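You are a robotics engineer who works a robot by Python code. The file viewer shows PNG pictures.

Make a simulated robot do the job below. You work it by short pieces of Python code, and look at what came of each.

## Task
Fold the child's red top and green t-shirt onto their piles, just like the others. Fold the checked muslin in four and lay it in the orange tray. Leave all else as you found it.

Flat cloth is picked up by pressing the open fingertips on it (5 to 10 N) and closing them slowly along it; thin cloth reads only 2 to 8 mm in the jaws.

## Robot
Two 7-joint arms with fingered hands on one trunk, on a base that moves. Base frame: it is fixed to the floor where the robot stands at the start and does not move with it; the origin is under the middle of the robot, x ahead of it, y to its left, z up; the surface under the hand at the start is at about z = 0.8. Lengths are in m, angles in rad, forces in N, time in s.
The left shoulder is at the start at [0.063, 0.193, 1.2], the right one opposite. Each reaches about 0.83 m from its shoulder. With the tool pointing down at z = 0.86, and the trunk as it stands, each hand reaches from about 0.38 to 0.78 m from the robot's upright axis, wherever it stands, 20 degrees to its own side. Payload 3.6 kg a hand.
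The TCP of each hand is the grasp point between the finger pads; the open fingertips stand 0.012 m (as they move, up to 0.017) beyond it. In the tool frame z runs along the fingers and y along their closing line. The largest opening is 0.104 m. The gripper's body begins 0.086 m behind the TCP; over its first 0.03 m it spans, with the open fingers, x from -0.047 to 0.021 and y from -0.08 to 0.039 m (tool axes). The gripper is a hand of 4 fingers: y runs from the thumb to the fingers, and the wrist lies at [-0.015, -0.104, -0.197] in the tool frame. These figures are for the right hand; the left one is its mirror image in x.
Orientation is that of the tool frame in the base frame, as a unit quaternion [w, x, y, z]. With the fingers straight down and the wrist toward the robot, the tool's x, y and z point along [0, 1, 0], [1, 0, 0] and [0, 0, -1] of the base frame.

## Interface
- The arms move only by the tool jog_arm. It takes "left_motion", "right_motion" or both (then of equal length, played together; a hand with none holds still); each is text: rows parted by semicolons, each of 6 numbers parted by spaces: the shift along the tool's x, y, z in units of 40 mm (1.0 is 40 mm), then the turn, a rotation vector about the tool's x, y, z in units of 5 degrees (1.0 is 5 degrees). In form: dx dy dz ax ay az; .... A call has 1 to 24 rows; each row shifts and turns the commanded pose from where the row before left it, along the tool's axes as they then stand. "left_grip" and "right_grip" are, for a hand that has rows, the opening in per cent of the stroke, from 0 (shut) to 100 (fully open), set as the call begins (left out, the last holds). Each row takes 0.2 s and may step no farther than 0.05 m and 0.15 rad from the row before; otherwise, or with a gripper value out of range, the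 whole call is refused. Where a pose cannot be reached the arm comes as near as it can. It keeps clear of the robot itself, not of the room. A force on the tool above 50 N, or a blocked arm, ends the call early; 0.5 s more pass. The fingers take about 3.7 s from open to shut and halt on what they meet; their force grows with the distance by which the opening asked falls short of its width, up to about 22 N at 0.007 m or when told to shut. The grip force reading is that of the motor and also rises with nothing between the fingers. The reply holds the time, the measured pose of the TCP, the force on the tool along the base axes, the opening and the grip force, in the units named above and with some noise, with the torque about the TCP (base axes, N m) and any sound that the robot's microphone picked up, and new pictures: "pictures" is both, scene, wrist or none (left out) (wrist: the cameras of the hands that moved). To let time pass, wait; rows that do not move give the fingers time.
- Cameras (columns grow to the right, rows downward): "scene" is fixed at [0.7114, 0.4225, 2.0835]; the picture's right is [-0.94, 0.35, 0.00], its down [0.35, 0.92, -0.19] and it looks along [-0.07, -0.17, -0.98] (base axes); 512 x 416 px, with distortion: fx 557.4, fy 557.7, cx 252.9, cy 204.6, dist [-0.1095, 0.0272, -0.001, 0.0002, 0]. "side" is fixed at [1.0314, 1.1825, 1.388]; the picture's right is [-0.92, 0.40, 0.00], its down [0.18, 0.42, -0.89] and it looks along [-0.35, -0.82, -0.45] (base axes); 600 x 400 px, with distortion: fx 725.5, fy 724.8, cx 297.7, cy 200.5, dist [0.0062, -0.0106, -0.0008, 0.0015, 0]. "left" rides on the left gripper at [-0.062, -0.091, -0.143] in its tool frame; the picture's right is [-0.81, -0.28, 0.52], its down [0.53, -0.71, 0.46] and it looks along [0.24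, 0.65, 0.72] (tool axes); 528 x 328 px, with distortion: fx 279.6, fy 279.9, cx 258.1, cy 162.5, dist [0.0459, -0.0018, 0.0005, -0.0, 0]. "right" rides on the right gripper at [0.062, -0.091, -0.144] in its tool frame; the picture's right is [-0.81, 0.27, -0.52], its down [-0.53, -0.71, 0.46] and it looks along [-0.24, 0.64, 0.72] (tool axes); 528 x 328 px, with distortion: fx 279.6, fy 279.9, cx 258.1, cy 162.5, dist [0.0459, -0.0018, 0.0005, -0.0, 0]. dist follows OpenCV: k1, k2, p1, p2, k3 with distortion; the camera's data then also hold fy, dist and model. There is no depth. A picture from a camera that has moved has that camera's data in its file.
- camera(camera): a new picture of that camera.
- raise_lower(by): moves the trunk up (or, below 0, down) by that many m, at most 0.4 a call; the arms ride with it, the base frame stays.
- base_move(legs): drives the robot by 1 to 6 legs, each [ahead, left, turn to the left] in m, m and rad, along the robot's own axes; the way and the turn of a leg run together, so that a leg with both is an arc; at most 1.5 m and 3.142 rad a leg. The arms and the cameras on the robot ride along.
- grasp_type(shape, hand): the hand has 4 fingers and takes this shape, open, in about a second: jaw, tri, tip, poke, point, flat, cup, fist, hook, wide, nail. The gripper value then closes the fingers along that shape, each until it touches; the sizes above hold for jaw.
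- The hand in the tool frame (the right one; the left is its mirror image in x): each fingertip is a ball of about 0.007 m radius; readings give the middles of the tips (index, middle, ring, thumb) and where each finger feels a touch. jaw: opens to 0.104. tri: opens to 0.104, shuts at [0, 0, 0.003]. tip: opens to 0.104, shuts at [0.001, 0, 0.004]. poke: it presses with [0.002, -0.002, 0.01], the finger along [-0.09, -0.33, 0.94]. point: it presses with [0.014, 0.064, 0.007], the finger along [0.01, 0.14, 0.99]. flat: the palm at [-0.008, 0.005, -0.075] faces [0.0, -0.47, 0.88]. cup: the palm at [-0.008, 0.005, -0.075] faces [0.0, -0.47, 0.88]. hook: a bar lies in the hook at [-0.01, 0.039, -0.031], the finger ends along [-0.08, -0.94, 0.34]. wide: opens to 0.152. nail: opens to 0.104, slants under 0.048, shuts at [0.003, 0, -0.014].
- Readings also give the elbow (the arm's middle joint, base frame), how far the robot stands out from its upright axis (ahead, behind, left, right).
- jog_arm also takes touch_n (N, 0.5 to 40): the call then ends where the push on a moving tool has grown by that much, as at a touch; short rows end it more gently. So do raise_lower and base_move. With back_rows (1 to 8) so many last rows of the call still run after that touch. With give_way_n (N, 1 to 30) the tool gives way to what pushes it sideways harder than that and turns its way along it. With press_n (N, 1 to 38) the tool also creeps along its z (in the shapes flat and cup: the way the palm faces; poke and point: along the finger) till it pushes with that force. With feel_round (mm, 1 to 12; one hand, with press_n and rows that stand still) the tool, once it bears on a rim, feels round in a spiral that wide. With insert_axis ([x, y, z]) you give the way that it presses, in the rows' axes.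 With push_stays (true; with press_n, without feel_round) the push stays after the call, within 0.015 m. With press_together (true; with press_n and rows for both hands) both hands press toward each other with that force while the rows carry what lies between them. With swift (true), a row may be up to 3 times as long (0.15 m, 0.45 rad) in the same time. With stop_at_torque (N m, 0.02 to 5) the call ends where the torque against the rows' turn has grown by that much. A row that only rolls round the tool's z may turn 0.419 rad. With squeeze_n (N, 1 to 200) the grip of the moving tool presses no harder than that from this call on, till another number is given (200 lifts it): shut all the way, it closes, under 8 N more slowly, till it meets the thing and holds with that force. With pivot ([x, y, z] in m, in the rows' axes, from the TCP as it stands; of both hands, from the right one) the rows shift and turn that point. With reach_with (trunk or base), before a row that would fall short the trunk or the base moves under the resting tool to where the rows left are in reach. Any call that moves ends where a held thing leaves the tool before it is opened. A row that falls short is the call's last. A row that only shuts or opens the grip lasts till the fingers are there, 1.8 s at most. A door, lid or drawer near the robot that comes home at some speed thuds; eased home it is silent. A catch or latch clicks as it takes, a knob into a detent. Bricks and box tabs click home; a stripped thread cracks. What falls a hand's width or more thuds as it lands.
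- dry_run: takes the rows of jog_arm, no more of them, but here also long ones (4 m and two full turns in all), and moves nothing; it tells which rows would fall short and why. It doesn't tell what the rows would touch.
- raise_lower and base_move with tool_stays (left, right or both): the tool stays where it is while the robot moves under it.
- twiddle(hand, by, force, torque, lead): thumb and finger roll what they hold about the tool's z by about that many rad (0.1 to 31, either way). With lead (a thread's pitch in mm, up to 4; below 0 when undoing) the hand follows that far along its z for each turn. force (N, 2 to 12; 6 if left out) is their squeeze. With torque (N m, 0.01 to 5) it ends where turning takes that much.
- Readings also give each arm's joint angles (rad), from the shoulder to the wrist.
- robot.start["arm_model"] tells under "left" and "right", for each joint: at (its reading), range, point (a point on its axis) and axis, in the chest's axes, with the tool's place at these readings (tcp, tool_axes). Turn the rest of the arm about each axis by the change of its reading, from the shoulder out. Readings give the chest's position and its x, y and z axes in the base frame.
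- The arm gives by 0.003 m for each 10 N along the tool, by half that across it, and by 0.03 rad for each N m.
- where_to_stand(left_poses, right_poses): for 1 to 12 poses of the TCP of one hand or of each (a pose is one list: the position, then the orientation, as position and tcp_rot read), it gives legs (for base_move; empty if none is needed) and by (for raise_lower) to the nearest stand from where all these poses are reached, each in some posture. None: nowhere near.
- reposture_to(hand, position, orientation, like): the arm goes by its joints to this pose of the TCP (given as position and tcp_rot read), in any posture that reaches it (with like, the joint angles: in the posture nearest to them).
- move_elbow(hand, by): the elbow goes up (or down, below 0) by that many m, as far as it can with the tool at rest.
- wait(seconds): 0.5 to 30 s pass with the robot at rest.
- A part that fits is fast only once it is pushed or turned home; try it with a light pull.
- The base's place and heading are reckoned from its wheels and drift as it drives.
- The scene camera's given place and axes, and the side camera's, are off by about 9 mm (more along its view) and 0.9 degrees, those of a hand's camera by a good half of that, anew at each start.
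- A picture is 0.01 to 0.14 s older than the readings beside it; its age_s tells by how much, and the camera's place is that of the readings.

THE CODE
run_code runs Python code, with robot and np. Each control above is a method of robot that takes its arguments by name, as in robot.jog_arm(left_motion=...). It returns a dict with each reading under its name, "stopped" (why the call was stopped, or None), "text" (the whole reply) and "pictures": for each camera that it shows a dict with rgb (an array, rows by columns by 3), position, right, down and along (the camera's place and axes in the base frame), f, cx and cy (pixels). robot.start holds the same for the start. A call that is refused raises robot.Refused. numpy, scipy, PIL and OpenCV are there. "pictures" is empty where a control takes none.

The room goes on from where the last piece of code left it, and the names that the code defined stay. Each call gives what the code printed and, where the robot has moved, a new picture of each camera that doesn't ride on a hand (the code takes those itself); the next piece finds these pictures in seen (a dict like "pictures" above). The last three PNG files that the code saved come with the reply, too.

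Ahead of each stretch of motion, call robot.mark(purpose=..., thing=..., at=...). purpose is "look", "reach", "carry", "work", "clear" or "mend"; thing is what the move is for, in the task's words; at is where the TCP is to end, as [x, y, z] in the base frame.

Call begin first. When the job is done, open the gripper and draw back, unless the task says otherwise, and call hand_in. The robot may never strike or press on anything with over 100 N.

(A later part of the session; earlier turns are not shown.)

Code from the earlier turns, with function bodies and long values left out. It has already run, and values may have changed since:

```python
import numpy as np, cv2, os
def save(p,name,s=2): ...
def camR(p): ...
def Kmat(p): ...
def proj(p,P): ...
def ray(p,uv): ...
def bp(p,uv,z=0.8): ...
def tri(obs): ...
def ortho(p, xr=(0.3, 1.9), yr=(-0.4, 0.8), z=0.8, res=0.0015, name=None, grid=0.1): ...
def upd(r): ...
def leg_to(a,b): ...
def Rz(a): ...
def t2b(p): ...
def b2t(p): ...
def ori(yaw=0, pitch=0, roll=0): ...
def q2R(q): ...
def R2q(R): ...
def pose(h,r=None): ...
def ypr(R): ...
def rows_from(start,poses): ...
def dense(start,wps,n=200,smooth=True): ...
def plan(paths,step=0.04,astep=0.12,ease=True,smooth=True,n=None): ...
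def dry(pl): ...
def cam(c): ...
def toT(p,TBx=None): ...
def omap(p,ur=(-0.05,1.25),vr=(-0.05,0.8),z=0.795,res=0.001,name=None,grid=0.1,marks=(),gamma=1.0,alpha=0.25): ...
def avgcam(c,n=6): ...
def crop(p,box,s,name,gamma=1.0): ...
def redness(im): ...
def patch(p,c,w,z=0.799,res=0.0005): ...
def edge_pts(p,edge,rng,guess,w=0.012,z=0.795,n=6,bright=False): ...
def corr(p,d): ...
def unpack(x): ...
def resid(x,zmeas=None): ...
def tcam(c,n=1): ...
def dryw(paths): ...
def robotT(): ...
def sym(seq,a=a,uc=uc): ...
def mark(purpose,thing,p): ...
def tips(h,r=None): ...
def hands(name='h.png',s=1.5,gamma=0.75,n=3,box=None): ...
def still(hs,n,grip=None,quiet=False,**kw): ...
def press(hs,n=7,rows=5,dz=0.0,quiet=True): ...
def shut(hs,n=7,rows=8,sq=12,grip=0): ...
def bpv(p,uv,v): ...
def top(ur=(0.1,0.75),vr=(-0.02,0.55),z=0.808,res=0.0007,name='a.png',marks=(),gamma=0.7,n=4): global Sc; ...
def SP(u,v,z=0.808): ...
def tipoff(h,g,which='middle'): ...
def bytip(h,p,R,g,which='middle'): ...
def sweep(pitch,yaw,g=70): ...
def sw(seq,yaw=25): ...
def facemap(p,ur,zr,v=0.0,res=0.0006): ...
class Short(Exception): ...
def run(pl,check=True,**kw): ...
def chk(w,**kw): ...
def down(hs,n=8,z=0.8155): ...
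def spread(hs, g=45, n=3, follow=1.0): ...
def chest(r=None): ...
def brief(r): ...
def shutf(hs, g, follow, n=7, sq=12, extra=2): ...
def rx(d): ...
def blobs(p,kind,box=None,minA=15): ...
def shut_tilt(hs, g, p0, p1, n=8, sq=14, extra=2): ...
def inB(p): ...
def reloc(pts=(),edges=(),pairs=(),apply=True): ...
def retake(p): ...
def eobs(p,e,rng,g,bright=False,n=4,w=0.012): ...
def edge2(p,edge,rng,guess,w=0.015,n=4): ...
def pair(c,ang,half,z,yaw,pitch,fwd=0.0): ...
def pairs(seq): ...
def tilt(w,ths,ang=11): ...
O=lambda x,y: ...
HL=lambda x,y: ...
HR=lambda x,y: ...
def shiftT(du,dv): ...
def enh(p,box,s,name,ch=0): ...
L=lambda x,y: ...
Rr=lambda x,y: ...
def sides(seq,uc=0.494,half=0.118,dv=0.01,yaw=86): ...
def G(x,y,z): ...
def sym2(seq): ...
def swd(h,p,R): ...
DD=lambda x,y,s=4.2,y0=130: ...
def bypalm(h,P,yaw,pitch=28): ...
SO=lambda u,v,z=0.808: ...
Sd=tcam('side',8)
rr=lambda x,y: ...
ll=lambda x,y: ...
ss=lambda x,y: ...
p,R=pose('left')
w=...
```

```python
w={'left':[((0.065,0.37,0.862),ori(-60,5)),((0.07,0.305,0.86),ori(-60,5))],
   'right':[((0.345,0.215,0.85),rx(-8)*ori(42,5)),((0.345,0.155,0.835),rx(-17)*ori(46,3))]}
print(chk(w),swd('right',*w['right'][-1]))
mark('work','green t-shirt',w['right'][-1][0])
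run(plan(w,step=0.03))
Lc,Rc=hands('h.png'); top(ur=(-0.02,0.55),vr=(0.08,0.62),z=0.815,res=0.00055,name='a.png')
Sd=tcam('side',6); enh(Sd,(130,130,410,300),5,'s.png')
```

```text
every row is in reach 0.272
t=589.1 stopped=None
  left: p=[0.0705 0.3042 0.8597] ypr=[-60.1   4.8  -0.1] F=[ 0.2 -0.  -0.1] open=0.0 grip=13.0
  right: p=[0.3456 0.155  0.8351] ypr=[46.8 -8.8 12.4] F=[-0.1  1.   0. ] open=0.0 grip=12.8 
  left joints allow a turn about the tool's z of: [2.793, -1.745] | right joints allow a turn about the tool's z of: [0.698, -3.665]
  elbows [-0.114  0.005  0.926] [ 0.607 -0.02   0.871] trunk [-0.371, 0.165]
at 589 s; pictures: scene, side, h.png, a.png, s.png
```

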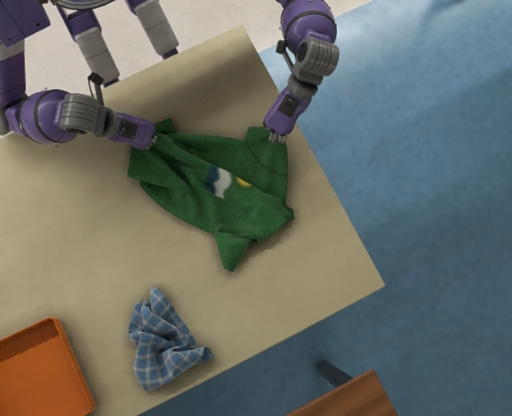

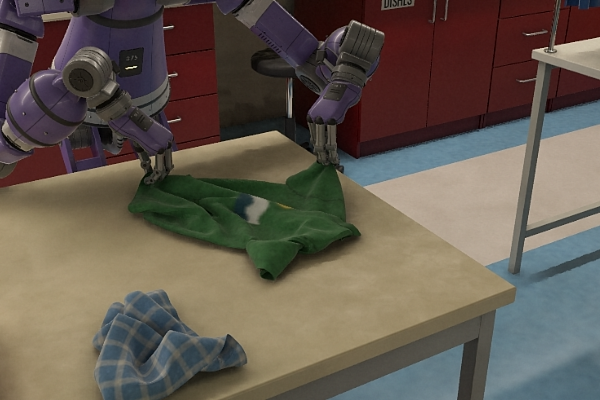

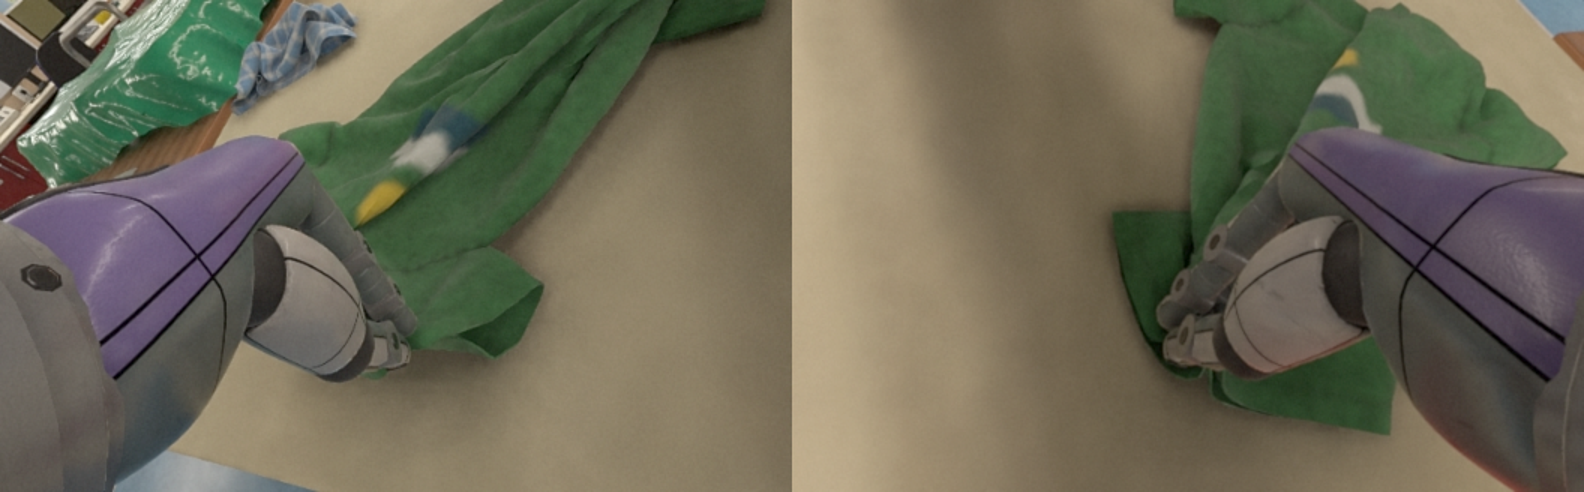

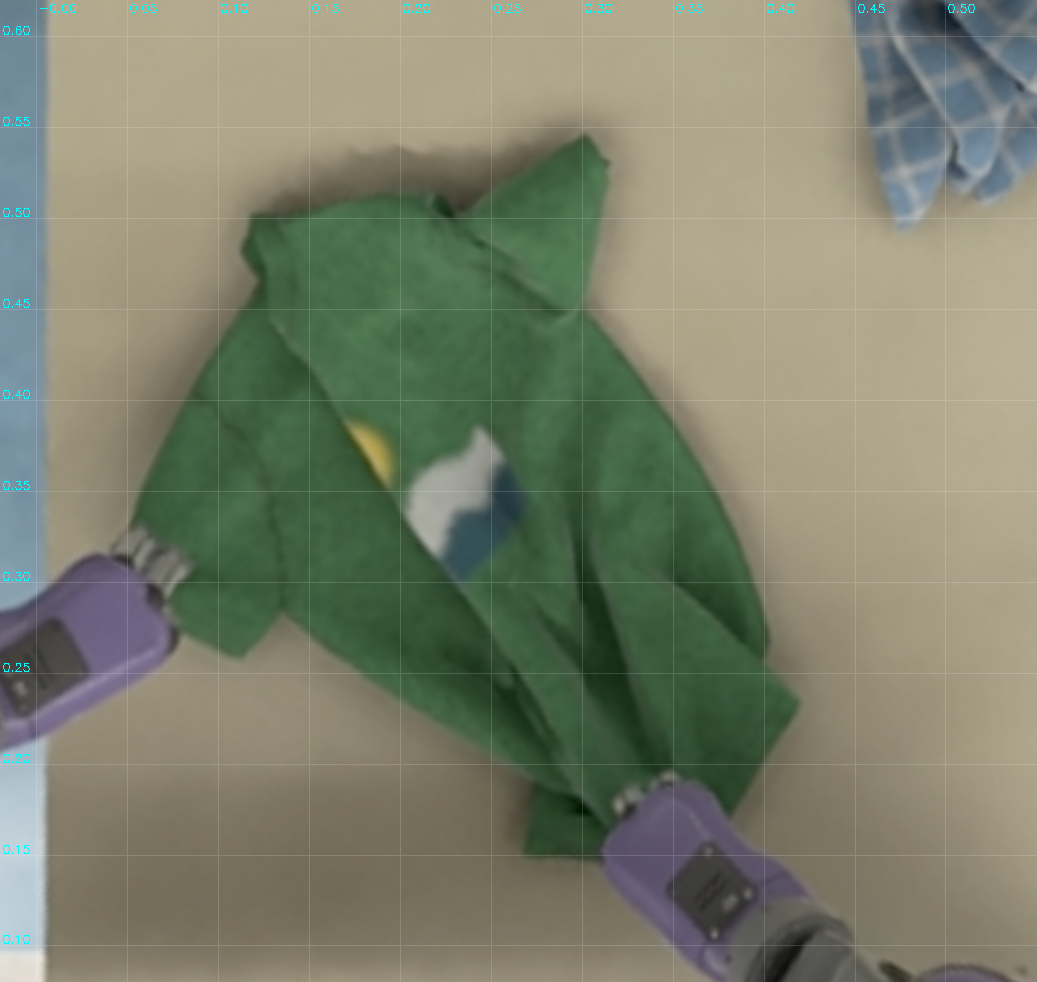

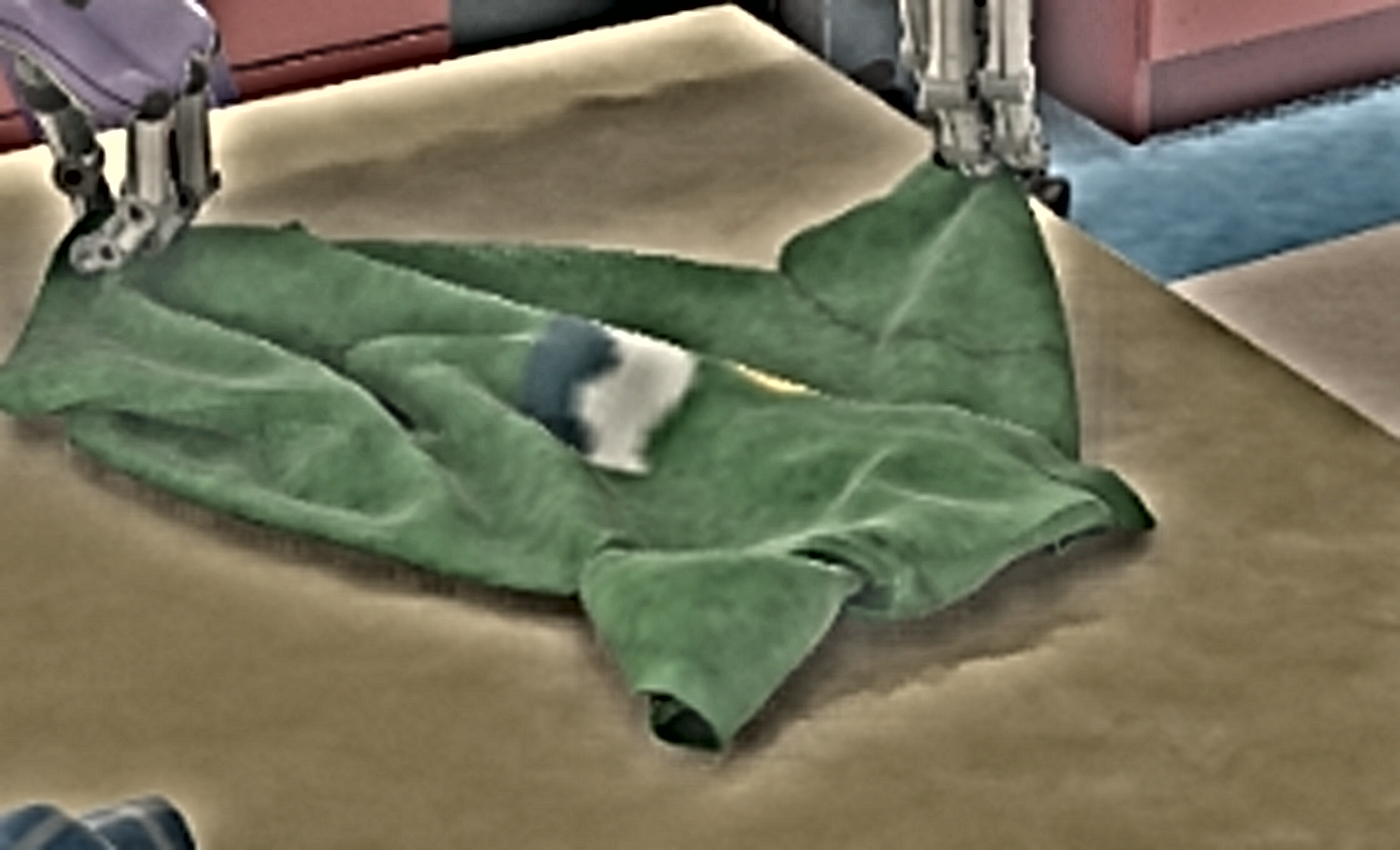

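```python
mark('clear','green t-shirt',(0.345,0.17,0.88))
still(['right'],3,grip=48,quiet=True)
R=ori(56,4); p=np.array([0.297,0.517,0.815])
w={'right':[((0.346,0.17,0.875),rx(-12)*ori(47,3)),((0.335,0.30,0.905),ori(50,3)),((0.305,0.485,0.89),R),((p[0],p[1],0.862),R)]}
print(chk(w),swd('right',p,R))
mark('reach','green t-shirt',p)
run(plan(w,step=0.04),grip={'right':48},quiet=True)
Lc,Rc=hands('h.png'); Sd=tcam('side',6); enh(Sd,(200,190,370,300),7,'s.png')
print(np.round(tips('right'),3))
```

```text
every row is in reach 0.589
[[0.267 0.53  0.862]
 [0.277 0.544 0.861]
 [0.286 0.558 0.865]
 [0.325 0.5   0.857]]
at 593 s; pictures: scene, side, h.png, s.png
```

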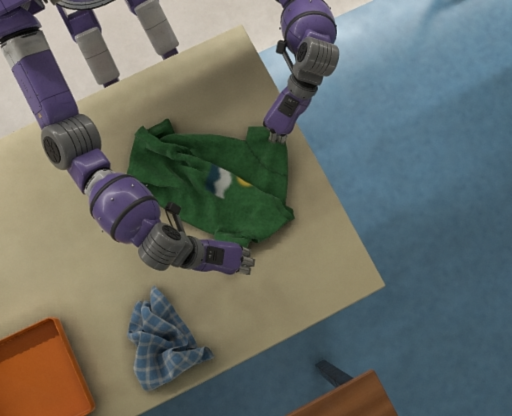

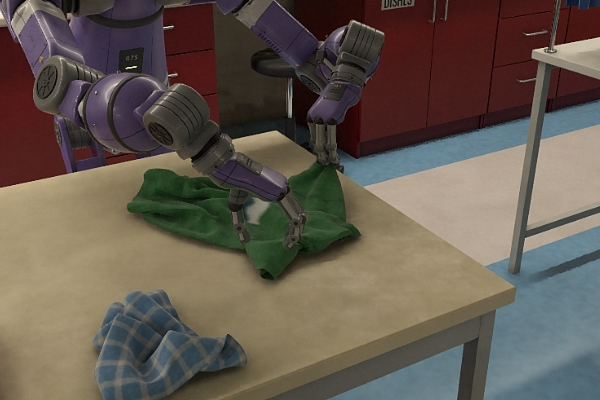

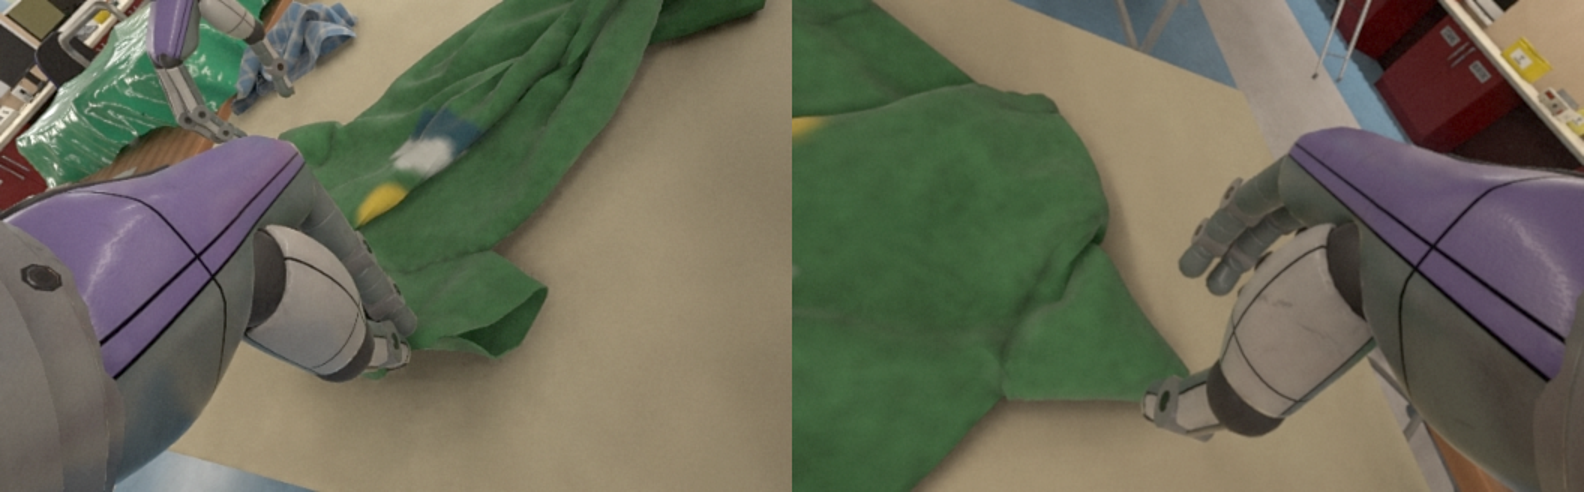

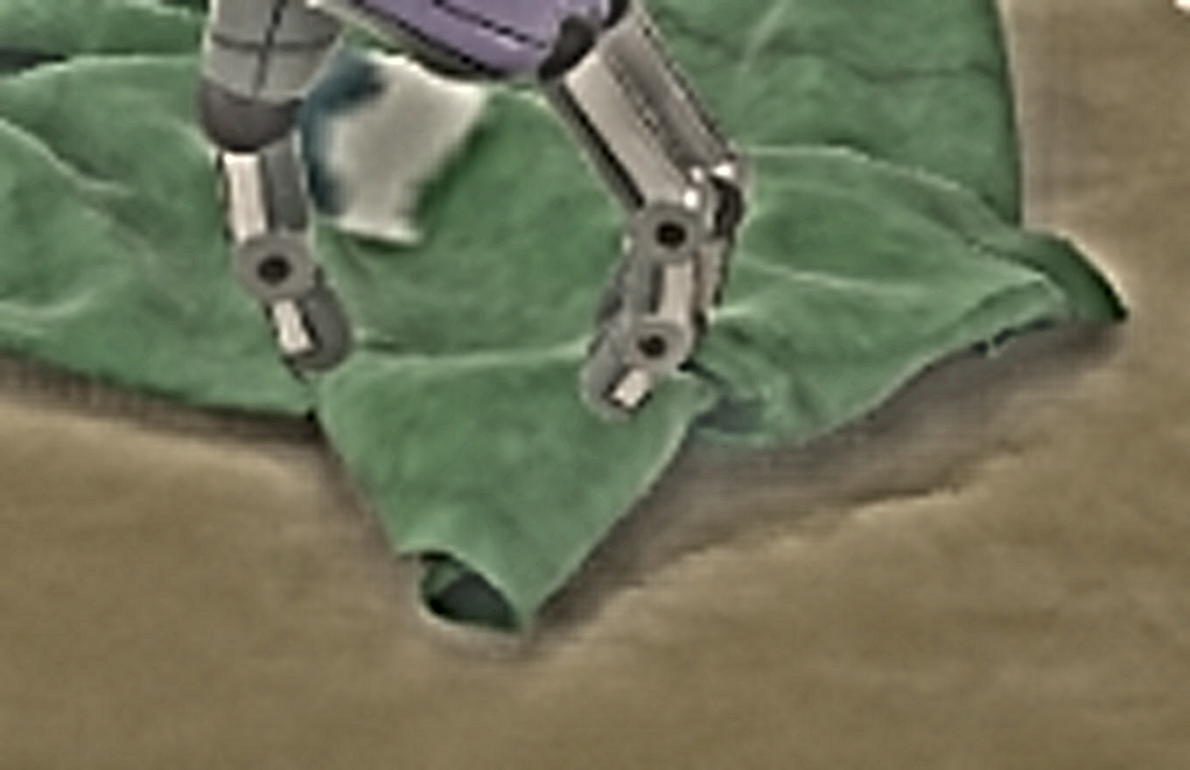

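```python
R=ori(56,3); w={'right':[((0.295,0.515,0.824),R)]}
run(plan(w,step=0.02),quiet=True); down(['right'],6,z=0.815)
mark('work','green t-shirt',(0.46,0.38,1.0))
shutf(['right'],48,0,n=6,sq=13)
Lc,Rc=hands('h.png'); print(chest())
```

```text
press right p [0.2946 0.5154 0.8137] F [0.6 0.2 6.7] centre of load (tool) [ 0.012 -0.047  0.001] None
shut right p [0.294  0.5159 0.8143] open 0.0 grip 12.9 F [0.8, -0.2, 7.0] tips [[0.0078, 0.0025, 0.0038], [-0.0113, 0.0023, 0.0048], [-0.0279, -0.0004, 0.0008], [-0.0003, -0.0116, 0.0033]] None 
(array([ 0.2744, -0.1298,  1.1481]), np.float64(30.2915311235876), {'left': array([ 0.0814, -0.1184,  1.138 ]), 'right': array([ 0.4664, -0.1067,  1.138 ])})
at 601 s; pictures: scene, side, h.png
```

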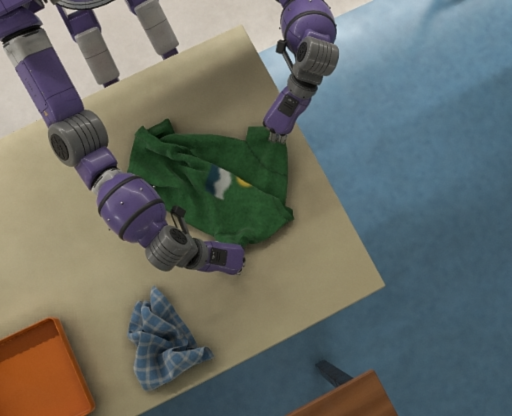

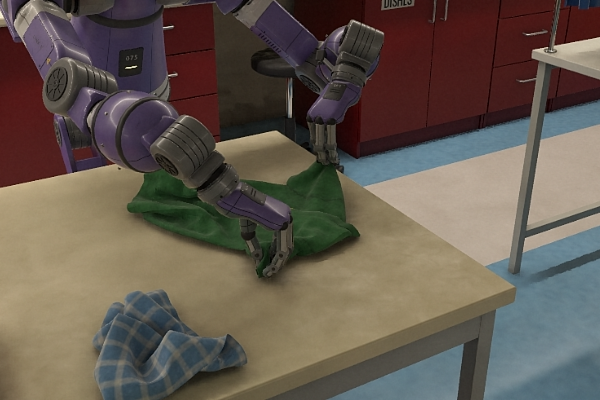

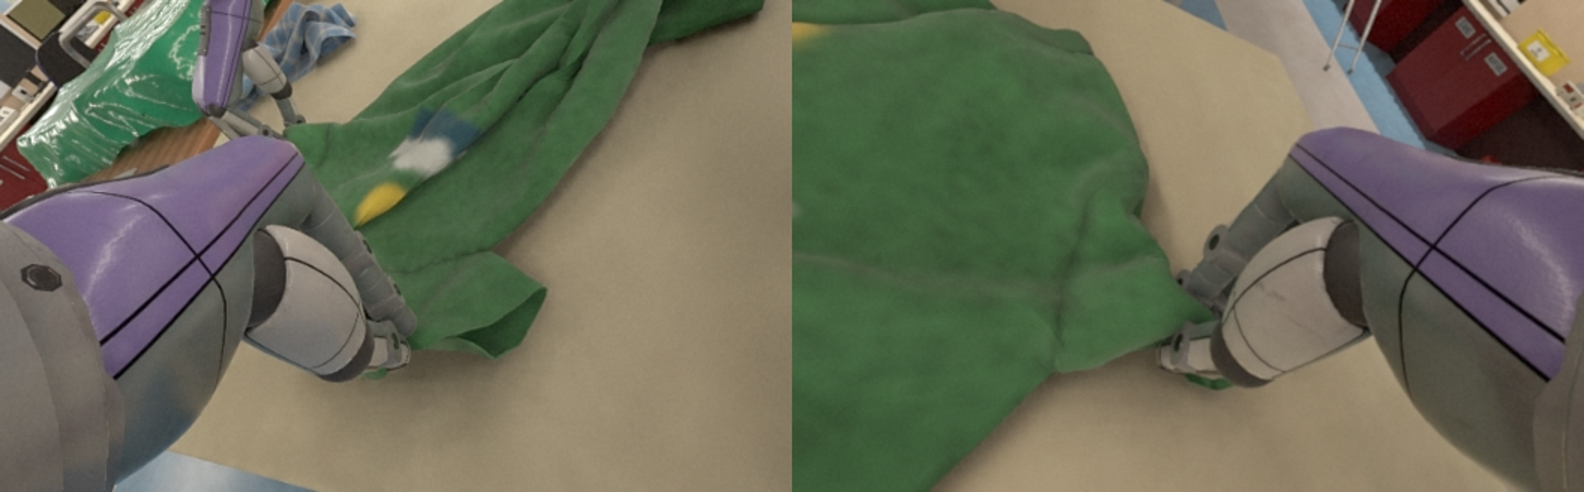

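```python
p,R=pose('right')
w={'left':[((0.072,0.31,0.885),ori(-60,5)),((0.075,0.33,0.95),rx(5)*ori(-63,5)),((0.08,0.35,1.05),rx(15)*ori(-68,5)),((0.078,0.385,1.18),rx(30)*ori(-70,5)),((0.072,0.41,1.285),rx(40)*ori(-70,5))],
   'right':[((0.305,0.51,0.85),ori(55,3)),((0.385,0.47,0.93),rx(5)*ori(52,3)),((0.455,0.42,1.05),rx(15)*ori(48,3)),((0.478,0.41,1.18),rx(30)*ori(45,3)),((0.484,0.42,1.285),rx(40)*ori(45,3))]}
print(chk(w),[swd(h,*w[h][-1]) for h in w])
mark('work','green t-shirt',w['right'][-1][0])
run(plan(w,step=0.035))
Lc,Rc=hands('h.png'); Sd=tcam('side',4); crop(Sd,(60,0,460,340),2.8,'s.png',0.8)
```

```text
every row is in reach [0.491, 0.443]
t=604.5 stopped=None
  left: p=[0.0709 0.4104 1.2854] ypr=[-77.5  17.   39. ] F=[-0.1 -0.3 -0.9] open=0.0 grip=13.3
  right: p=[0.4845 0.4206 1.2809] ypr=[ 54.3  29.7 -31.5] F=[-0.  -0.2 -0.9] open=0.0 grip=12.7 
  left joints allow a turn about the tool's z of: [1.92, -1.92] | right joints allow a turn about the tool's z of: [1.396, -2.443]
  elbows [-0.078  0.152  1.147] [0.638 0.155 1.113] trunk [-0.371, 0.165]
at 605 s; pictures: scene, side, h.png, s.png
```

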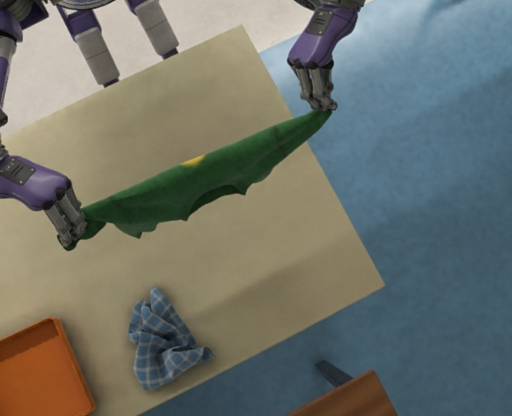

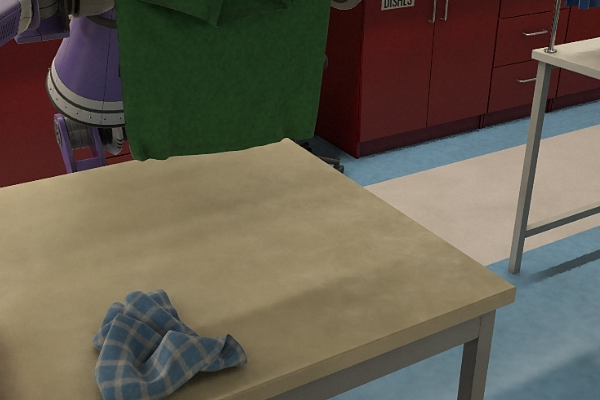

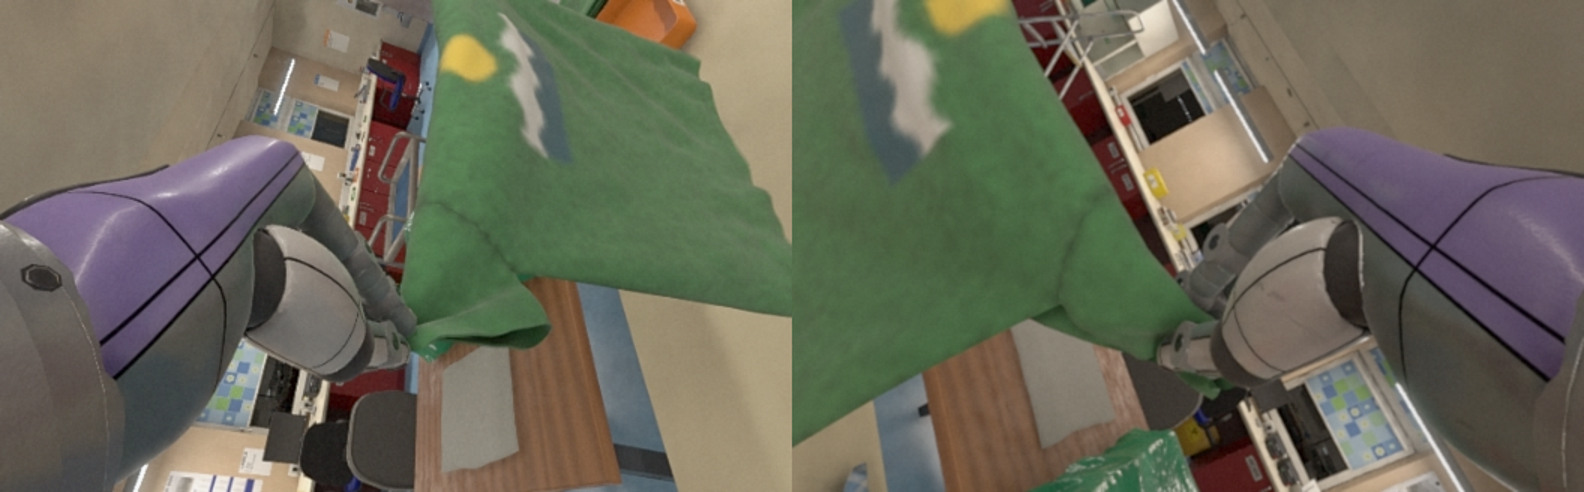

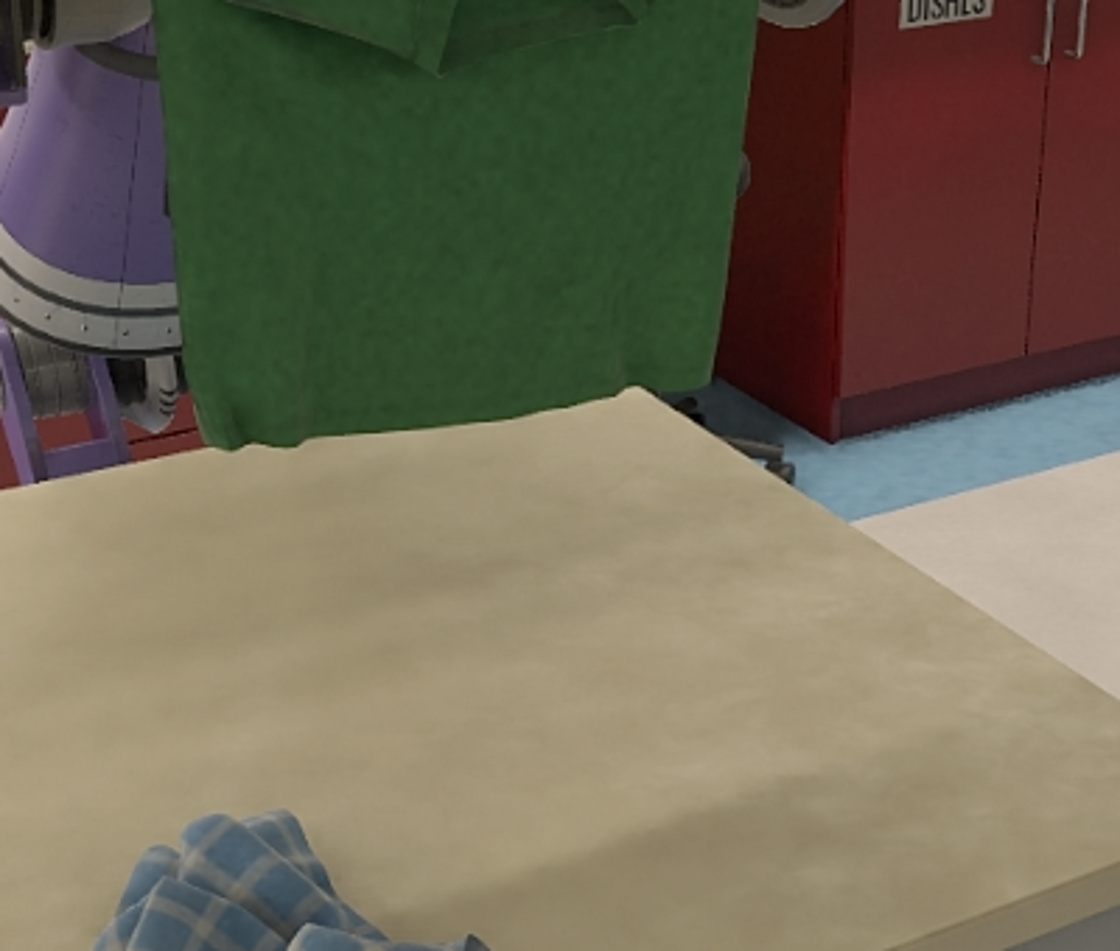

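```python
def bpv(c,uv,v):
    d=ray(c,uv); t=(v-c['position'][1])/d[1]; return c['position']+t*d
s2=lambda x,y:(Sd,np.array([x/2.8+60,y/2.8]))
for q in [(710,382),(632,388),(440,430),(230,448),(195,420),(440,75),(637,22),(755,10),(160,10)]: print(q,np.round(bpv(*s2(*q),0.415),3))
for nm,o in dict(sun=[HL(468,58)],).items(): print(nm,np.round(bpv(*o[0],0.41),3))
for q in [(792,316),(697,55),(530,278),(430,203),(570,162)]: print('L',q,np.round(bpv(*HL(*q),0.412),3))
for q in [(1060,305),(893,180),(1107,188)]: print('R',q,np.round(bpv(*HR(*q),0.417),3))
```

```text
(710, 382) [0.153 0.415 0.957]
(632, 388) [0.204 0.415 0.964]
(440, 430) [0.323 0.415 0.964]
(230, 448) [0.44  0.415 0.979]
(195, 420) [0.456 0.415 0.998]
(440, 75) [0.312 0.415 1.154]
(637, 22) [0.199 0.415 1.168]
(755, 10) [0.126 0.415 1.166]
(160, 10) [0.45  0.415 1.201]
sun [0.305 0.41  1.24 ]
L (792, 316) [0.135 0.412 1.022]
L (697, 55) [0.477 0.412 0.949]
L (530, 278) [0.114 0.412 1.21 ]
L (430, 203) [0.148 0.412 1.268]
L (570, 162) [0.221 0.412 1.164]
R (1060, 305) [0.453 0.417 1.232]
R (893, 180) [0.347 0.417 1.168]
R (1107, 188) [0.412 0.417 1.273]
at 605 s; pictures: none, as the robot has not moved
```

```python
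seq=[(0.46,1.22,34),(0.485,1.155,28),(0.455,1.115,24),(0.39,1.05,18),(0.30,0.965,10),(0.21,0.885,3),(0.15,0.85,0)]
w={'left':[((0.066,v-0.004,z),rx(t)*ori(-70,4)) for v,z,t in seq],'right':[((0.478,v+0.004,z),rx(t)*ori(45+15*i/6,3)) for i,(v,z,t) in enumerate(seq)]}
print(chk(w),[swd(h,*w[h][-1]) for h in w])
mark('work','green t-shirt',w['right'][-1][0])
run(plan(w,step=0.03))
Lc,Rc=hands('h.png'); top(ur=(-0.02,0.6),vr=(-0.02,0.55),z=0.81,res=0.00058,name='a.png')
Sd=tcam('side',6); enh(Sd,(60,120,380,290),4.5,'s.png')
```

```text
every row is in reach [0.288, 0.264]
t=611.6 stopped=None
  left: p=[0.0636 0.1469 0.849 ] ypr=[-70.2   3.7   0.3] F=[0.2 0.  0.2] open=0.0 grip=13.3
  right: p=[0.4785 0.1526 0.8514] ypr=[59.8  2.9  0.1] F=[-0.2  0.7 -0.2] open=0.0 grip=12.4 
  left joints allow a turn about the tool's z of: [3.316, -0.349] | right joints allow a turn about the tool's z of: [0.175, -3.665]
  elbows [-0.15  -0.128  0.927] [ 0.7   -0.132  0.931] trunk [-0.371, 0.165]
at 612 s; pictures: scene, side, h.png, a.png, s.png
```

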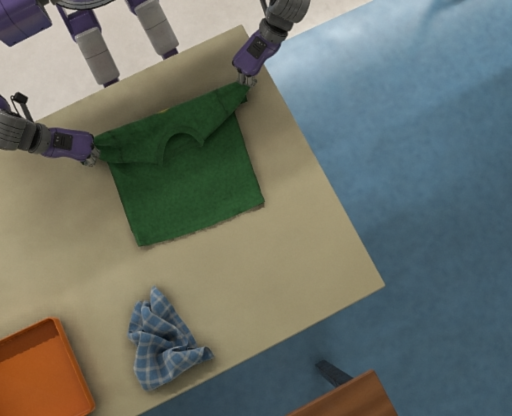

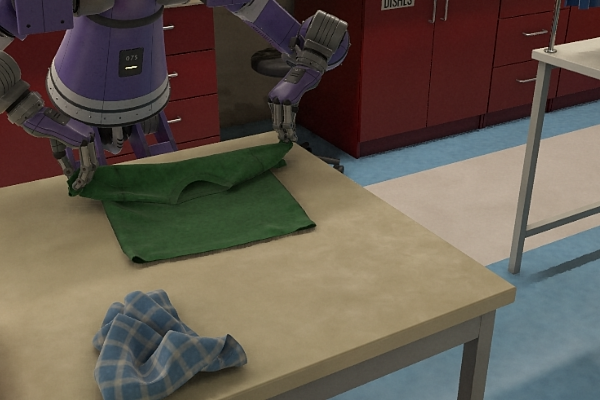

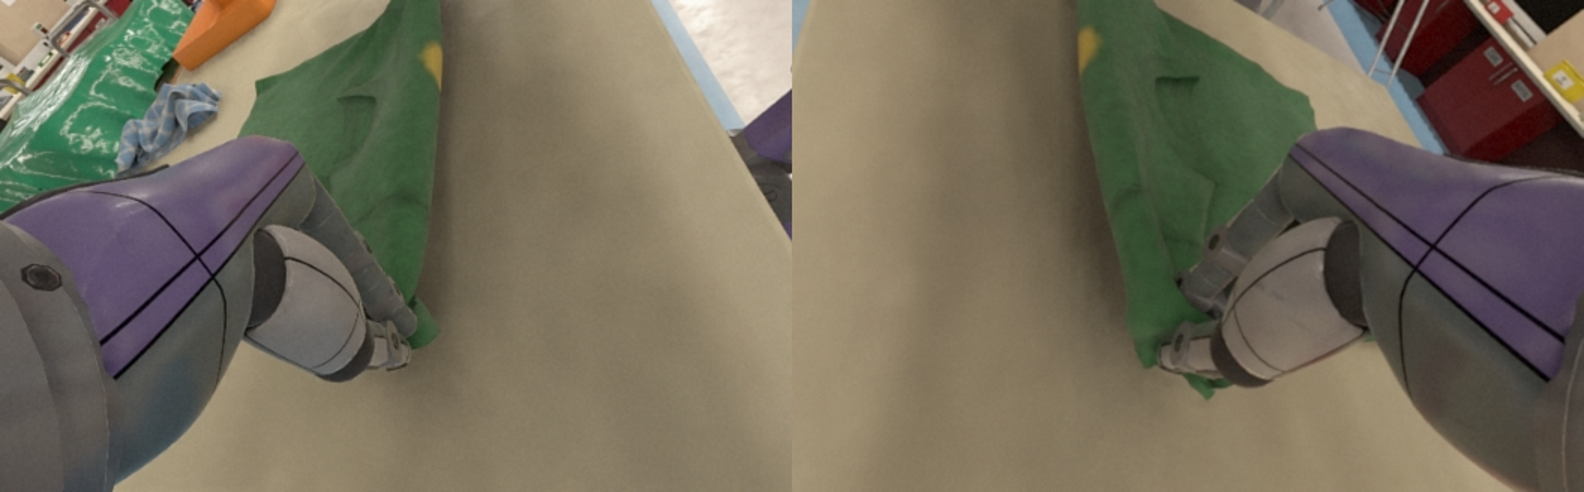

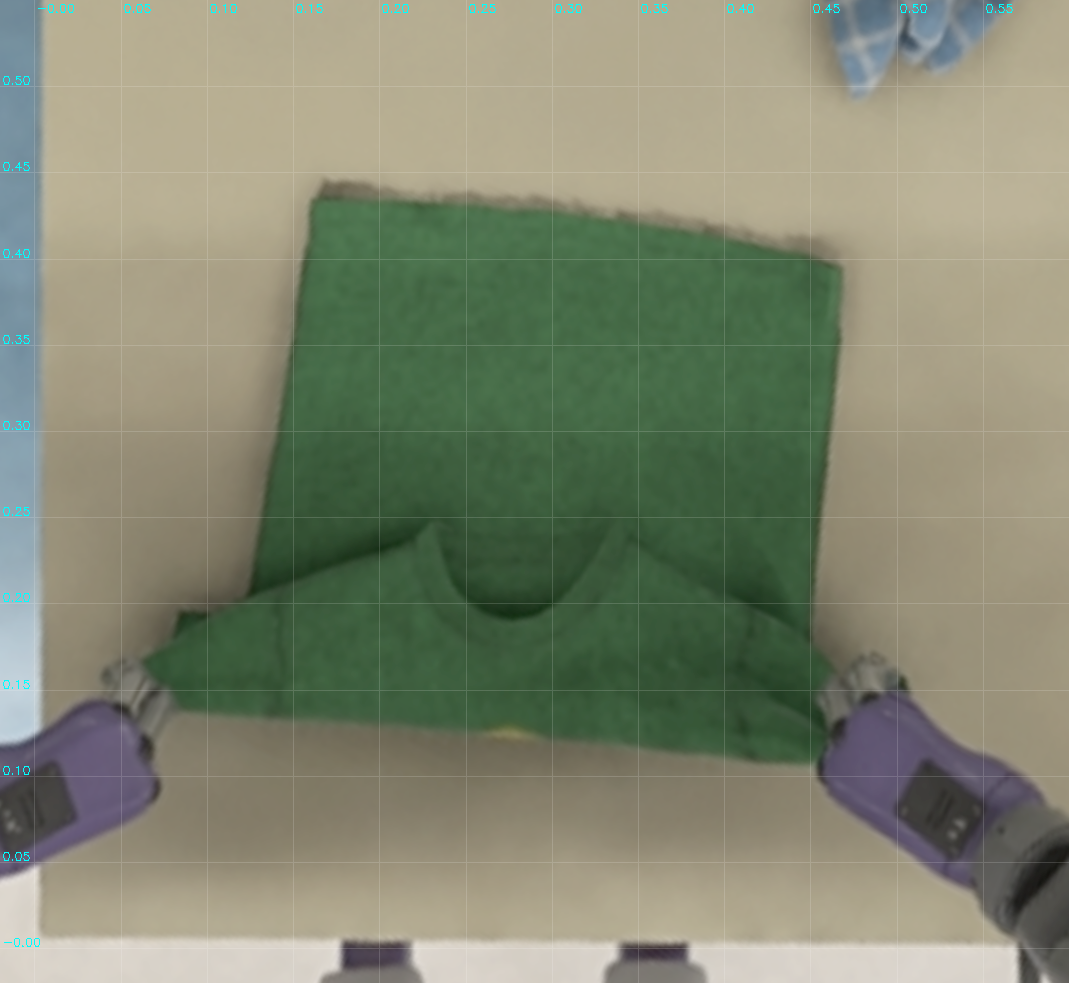

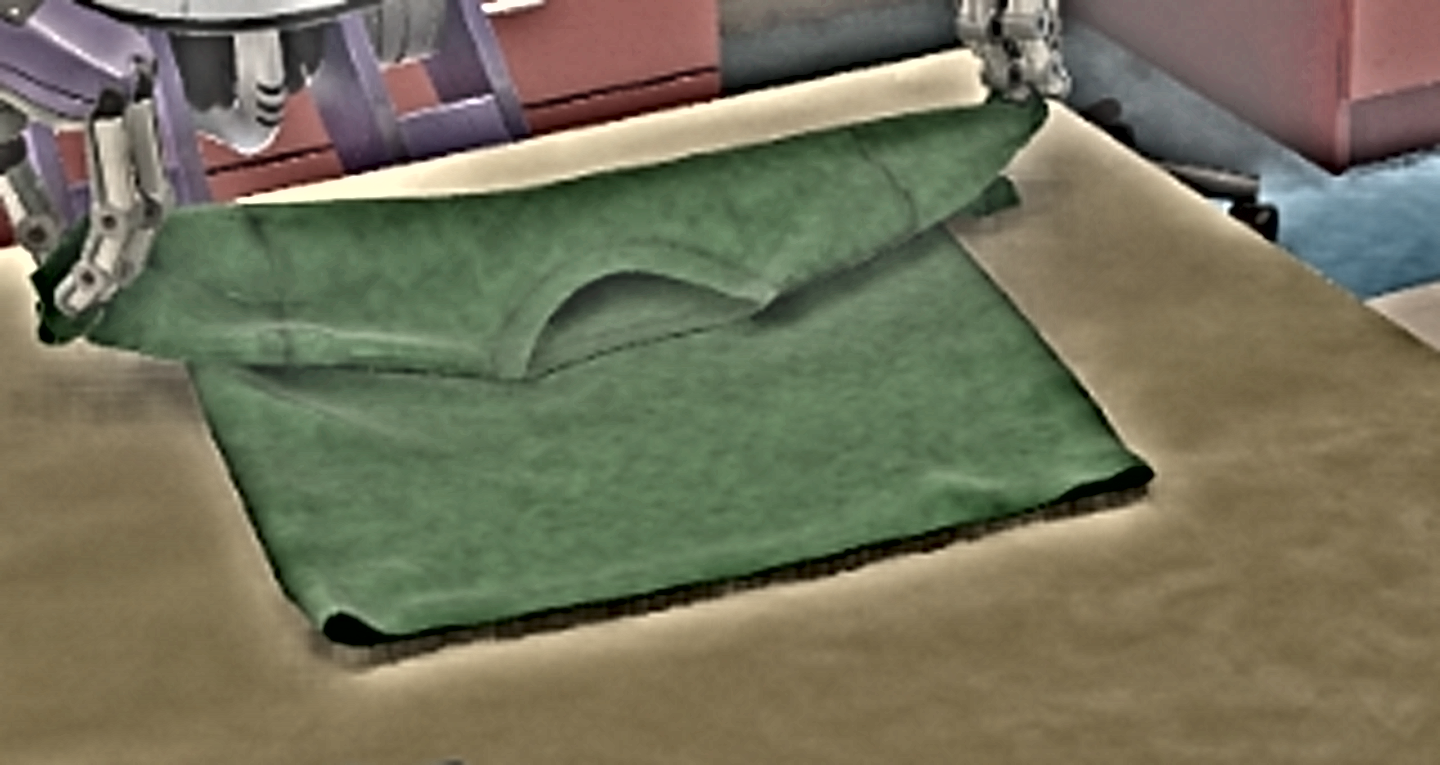

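```python
seq=[(0.22,0.91,4,0.1),(0.32,1.02,14,0.35),(0.43,1.13,26,0.7),(0.515,1.17,32,1),(0.53,1.14,32,1),(0.505,1.105,28,1),(0.45,1.045,20,1),(0.37,0.965,12,1),(0.285,0.885,4,1),(0.228,0.845,0,1)]
yw=[58,54,48,45,45,46,50,55,60,63]
w={'left':[((0.064,v-0.004-0.02*k,z),rx(t)*ori(-70+6*k,4)) for v,z,t,k in seq],'right':[((0.477-0.003*k,v+0.002+0.024*k,z),rx(t)*ori(y,3)) for (v,z,t,k),y in zip(seq,yw)]}
print(chk(w,step=0.045),[swd(h,*w[h][4]) for h in w])
mark('work','green t-shirt',w['right'][-1][0])
run(plan(w,step=0.032))
Lc,Rc=hands('h.png'); top(ur=(-0.02,0.6),vr=(-0.02,0.55),z=0.81,res=0.00058,name='a.png')
Sd=tcam('side',6); enh(Sd,(60,120,380,300),4.5,'s.png')
```

```text
every row is in reach [0.528, 0.526]
t=619.3 stopped=None
  left: p=[0.0642 0.2031 0.8452] ypr=[-63.8   3.8  -0.3] F=[ 0.1 -0.  -0.3] open=0.0 grip=12.8
  right: p=[0.4734 0.254  0.8449] ypr=[63.3  2.9  0.2] F=[-0.3  0.9 -0.4] open=0.0 grip=12.8 
  left joints allow a turn about the tool's z of: [3.142, -0.873] | right joints allow a turn about the tool's z of: [1.571, -2.967]
  elbows [-0.156 -0.084  0.935] [ 0.704 -0.032  0.948] trunk [-0.371, 0.165]
at 619 s; pictures: scene, side, h.png, a.png, s.png
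```

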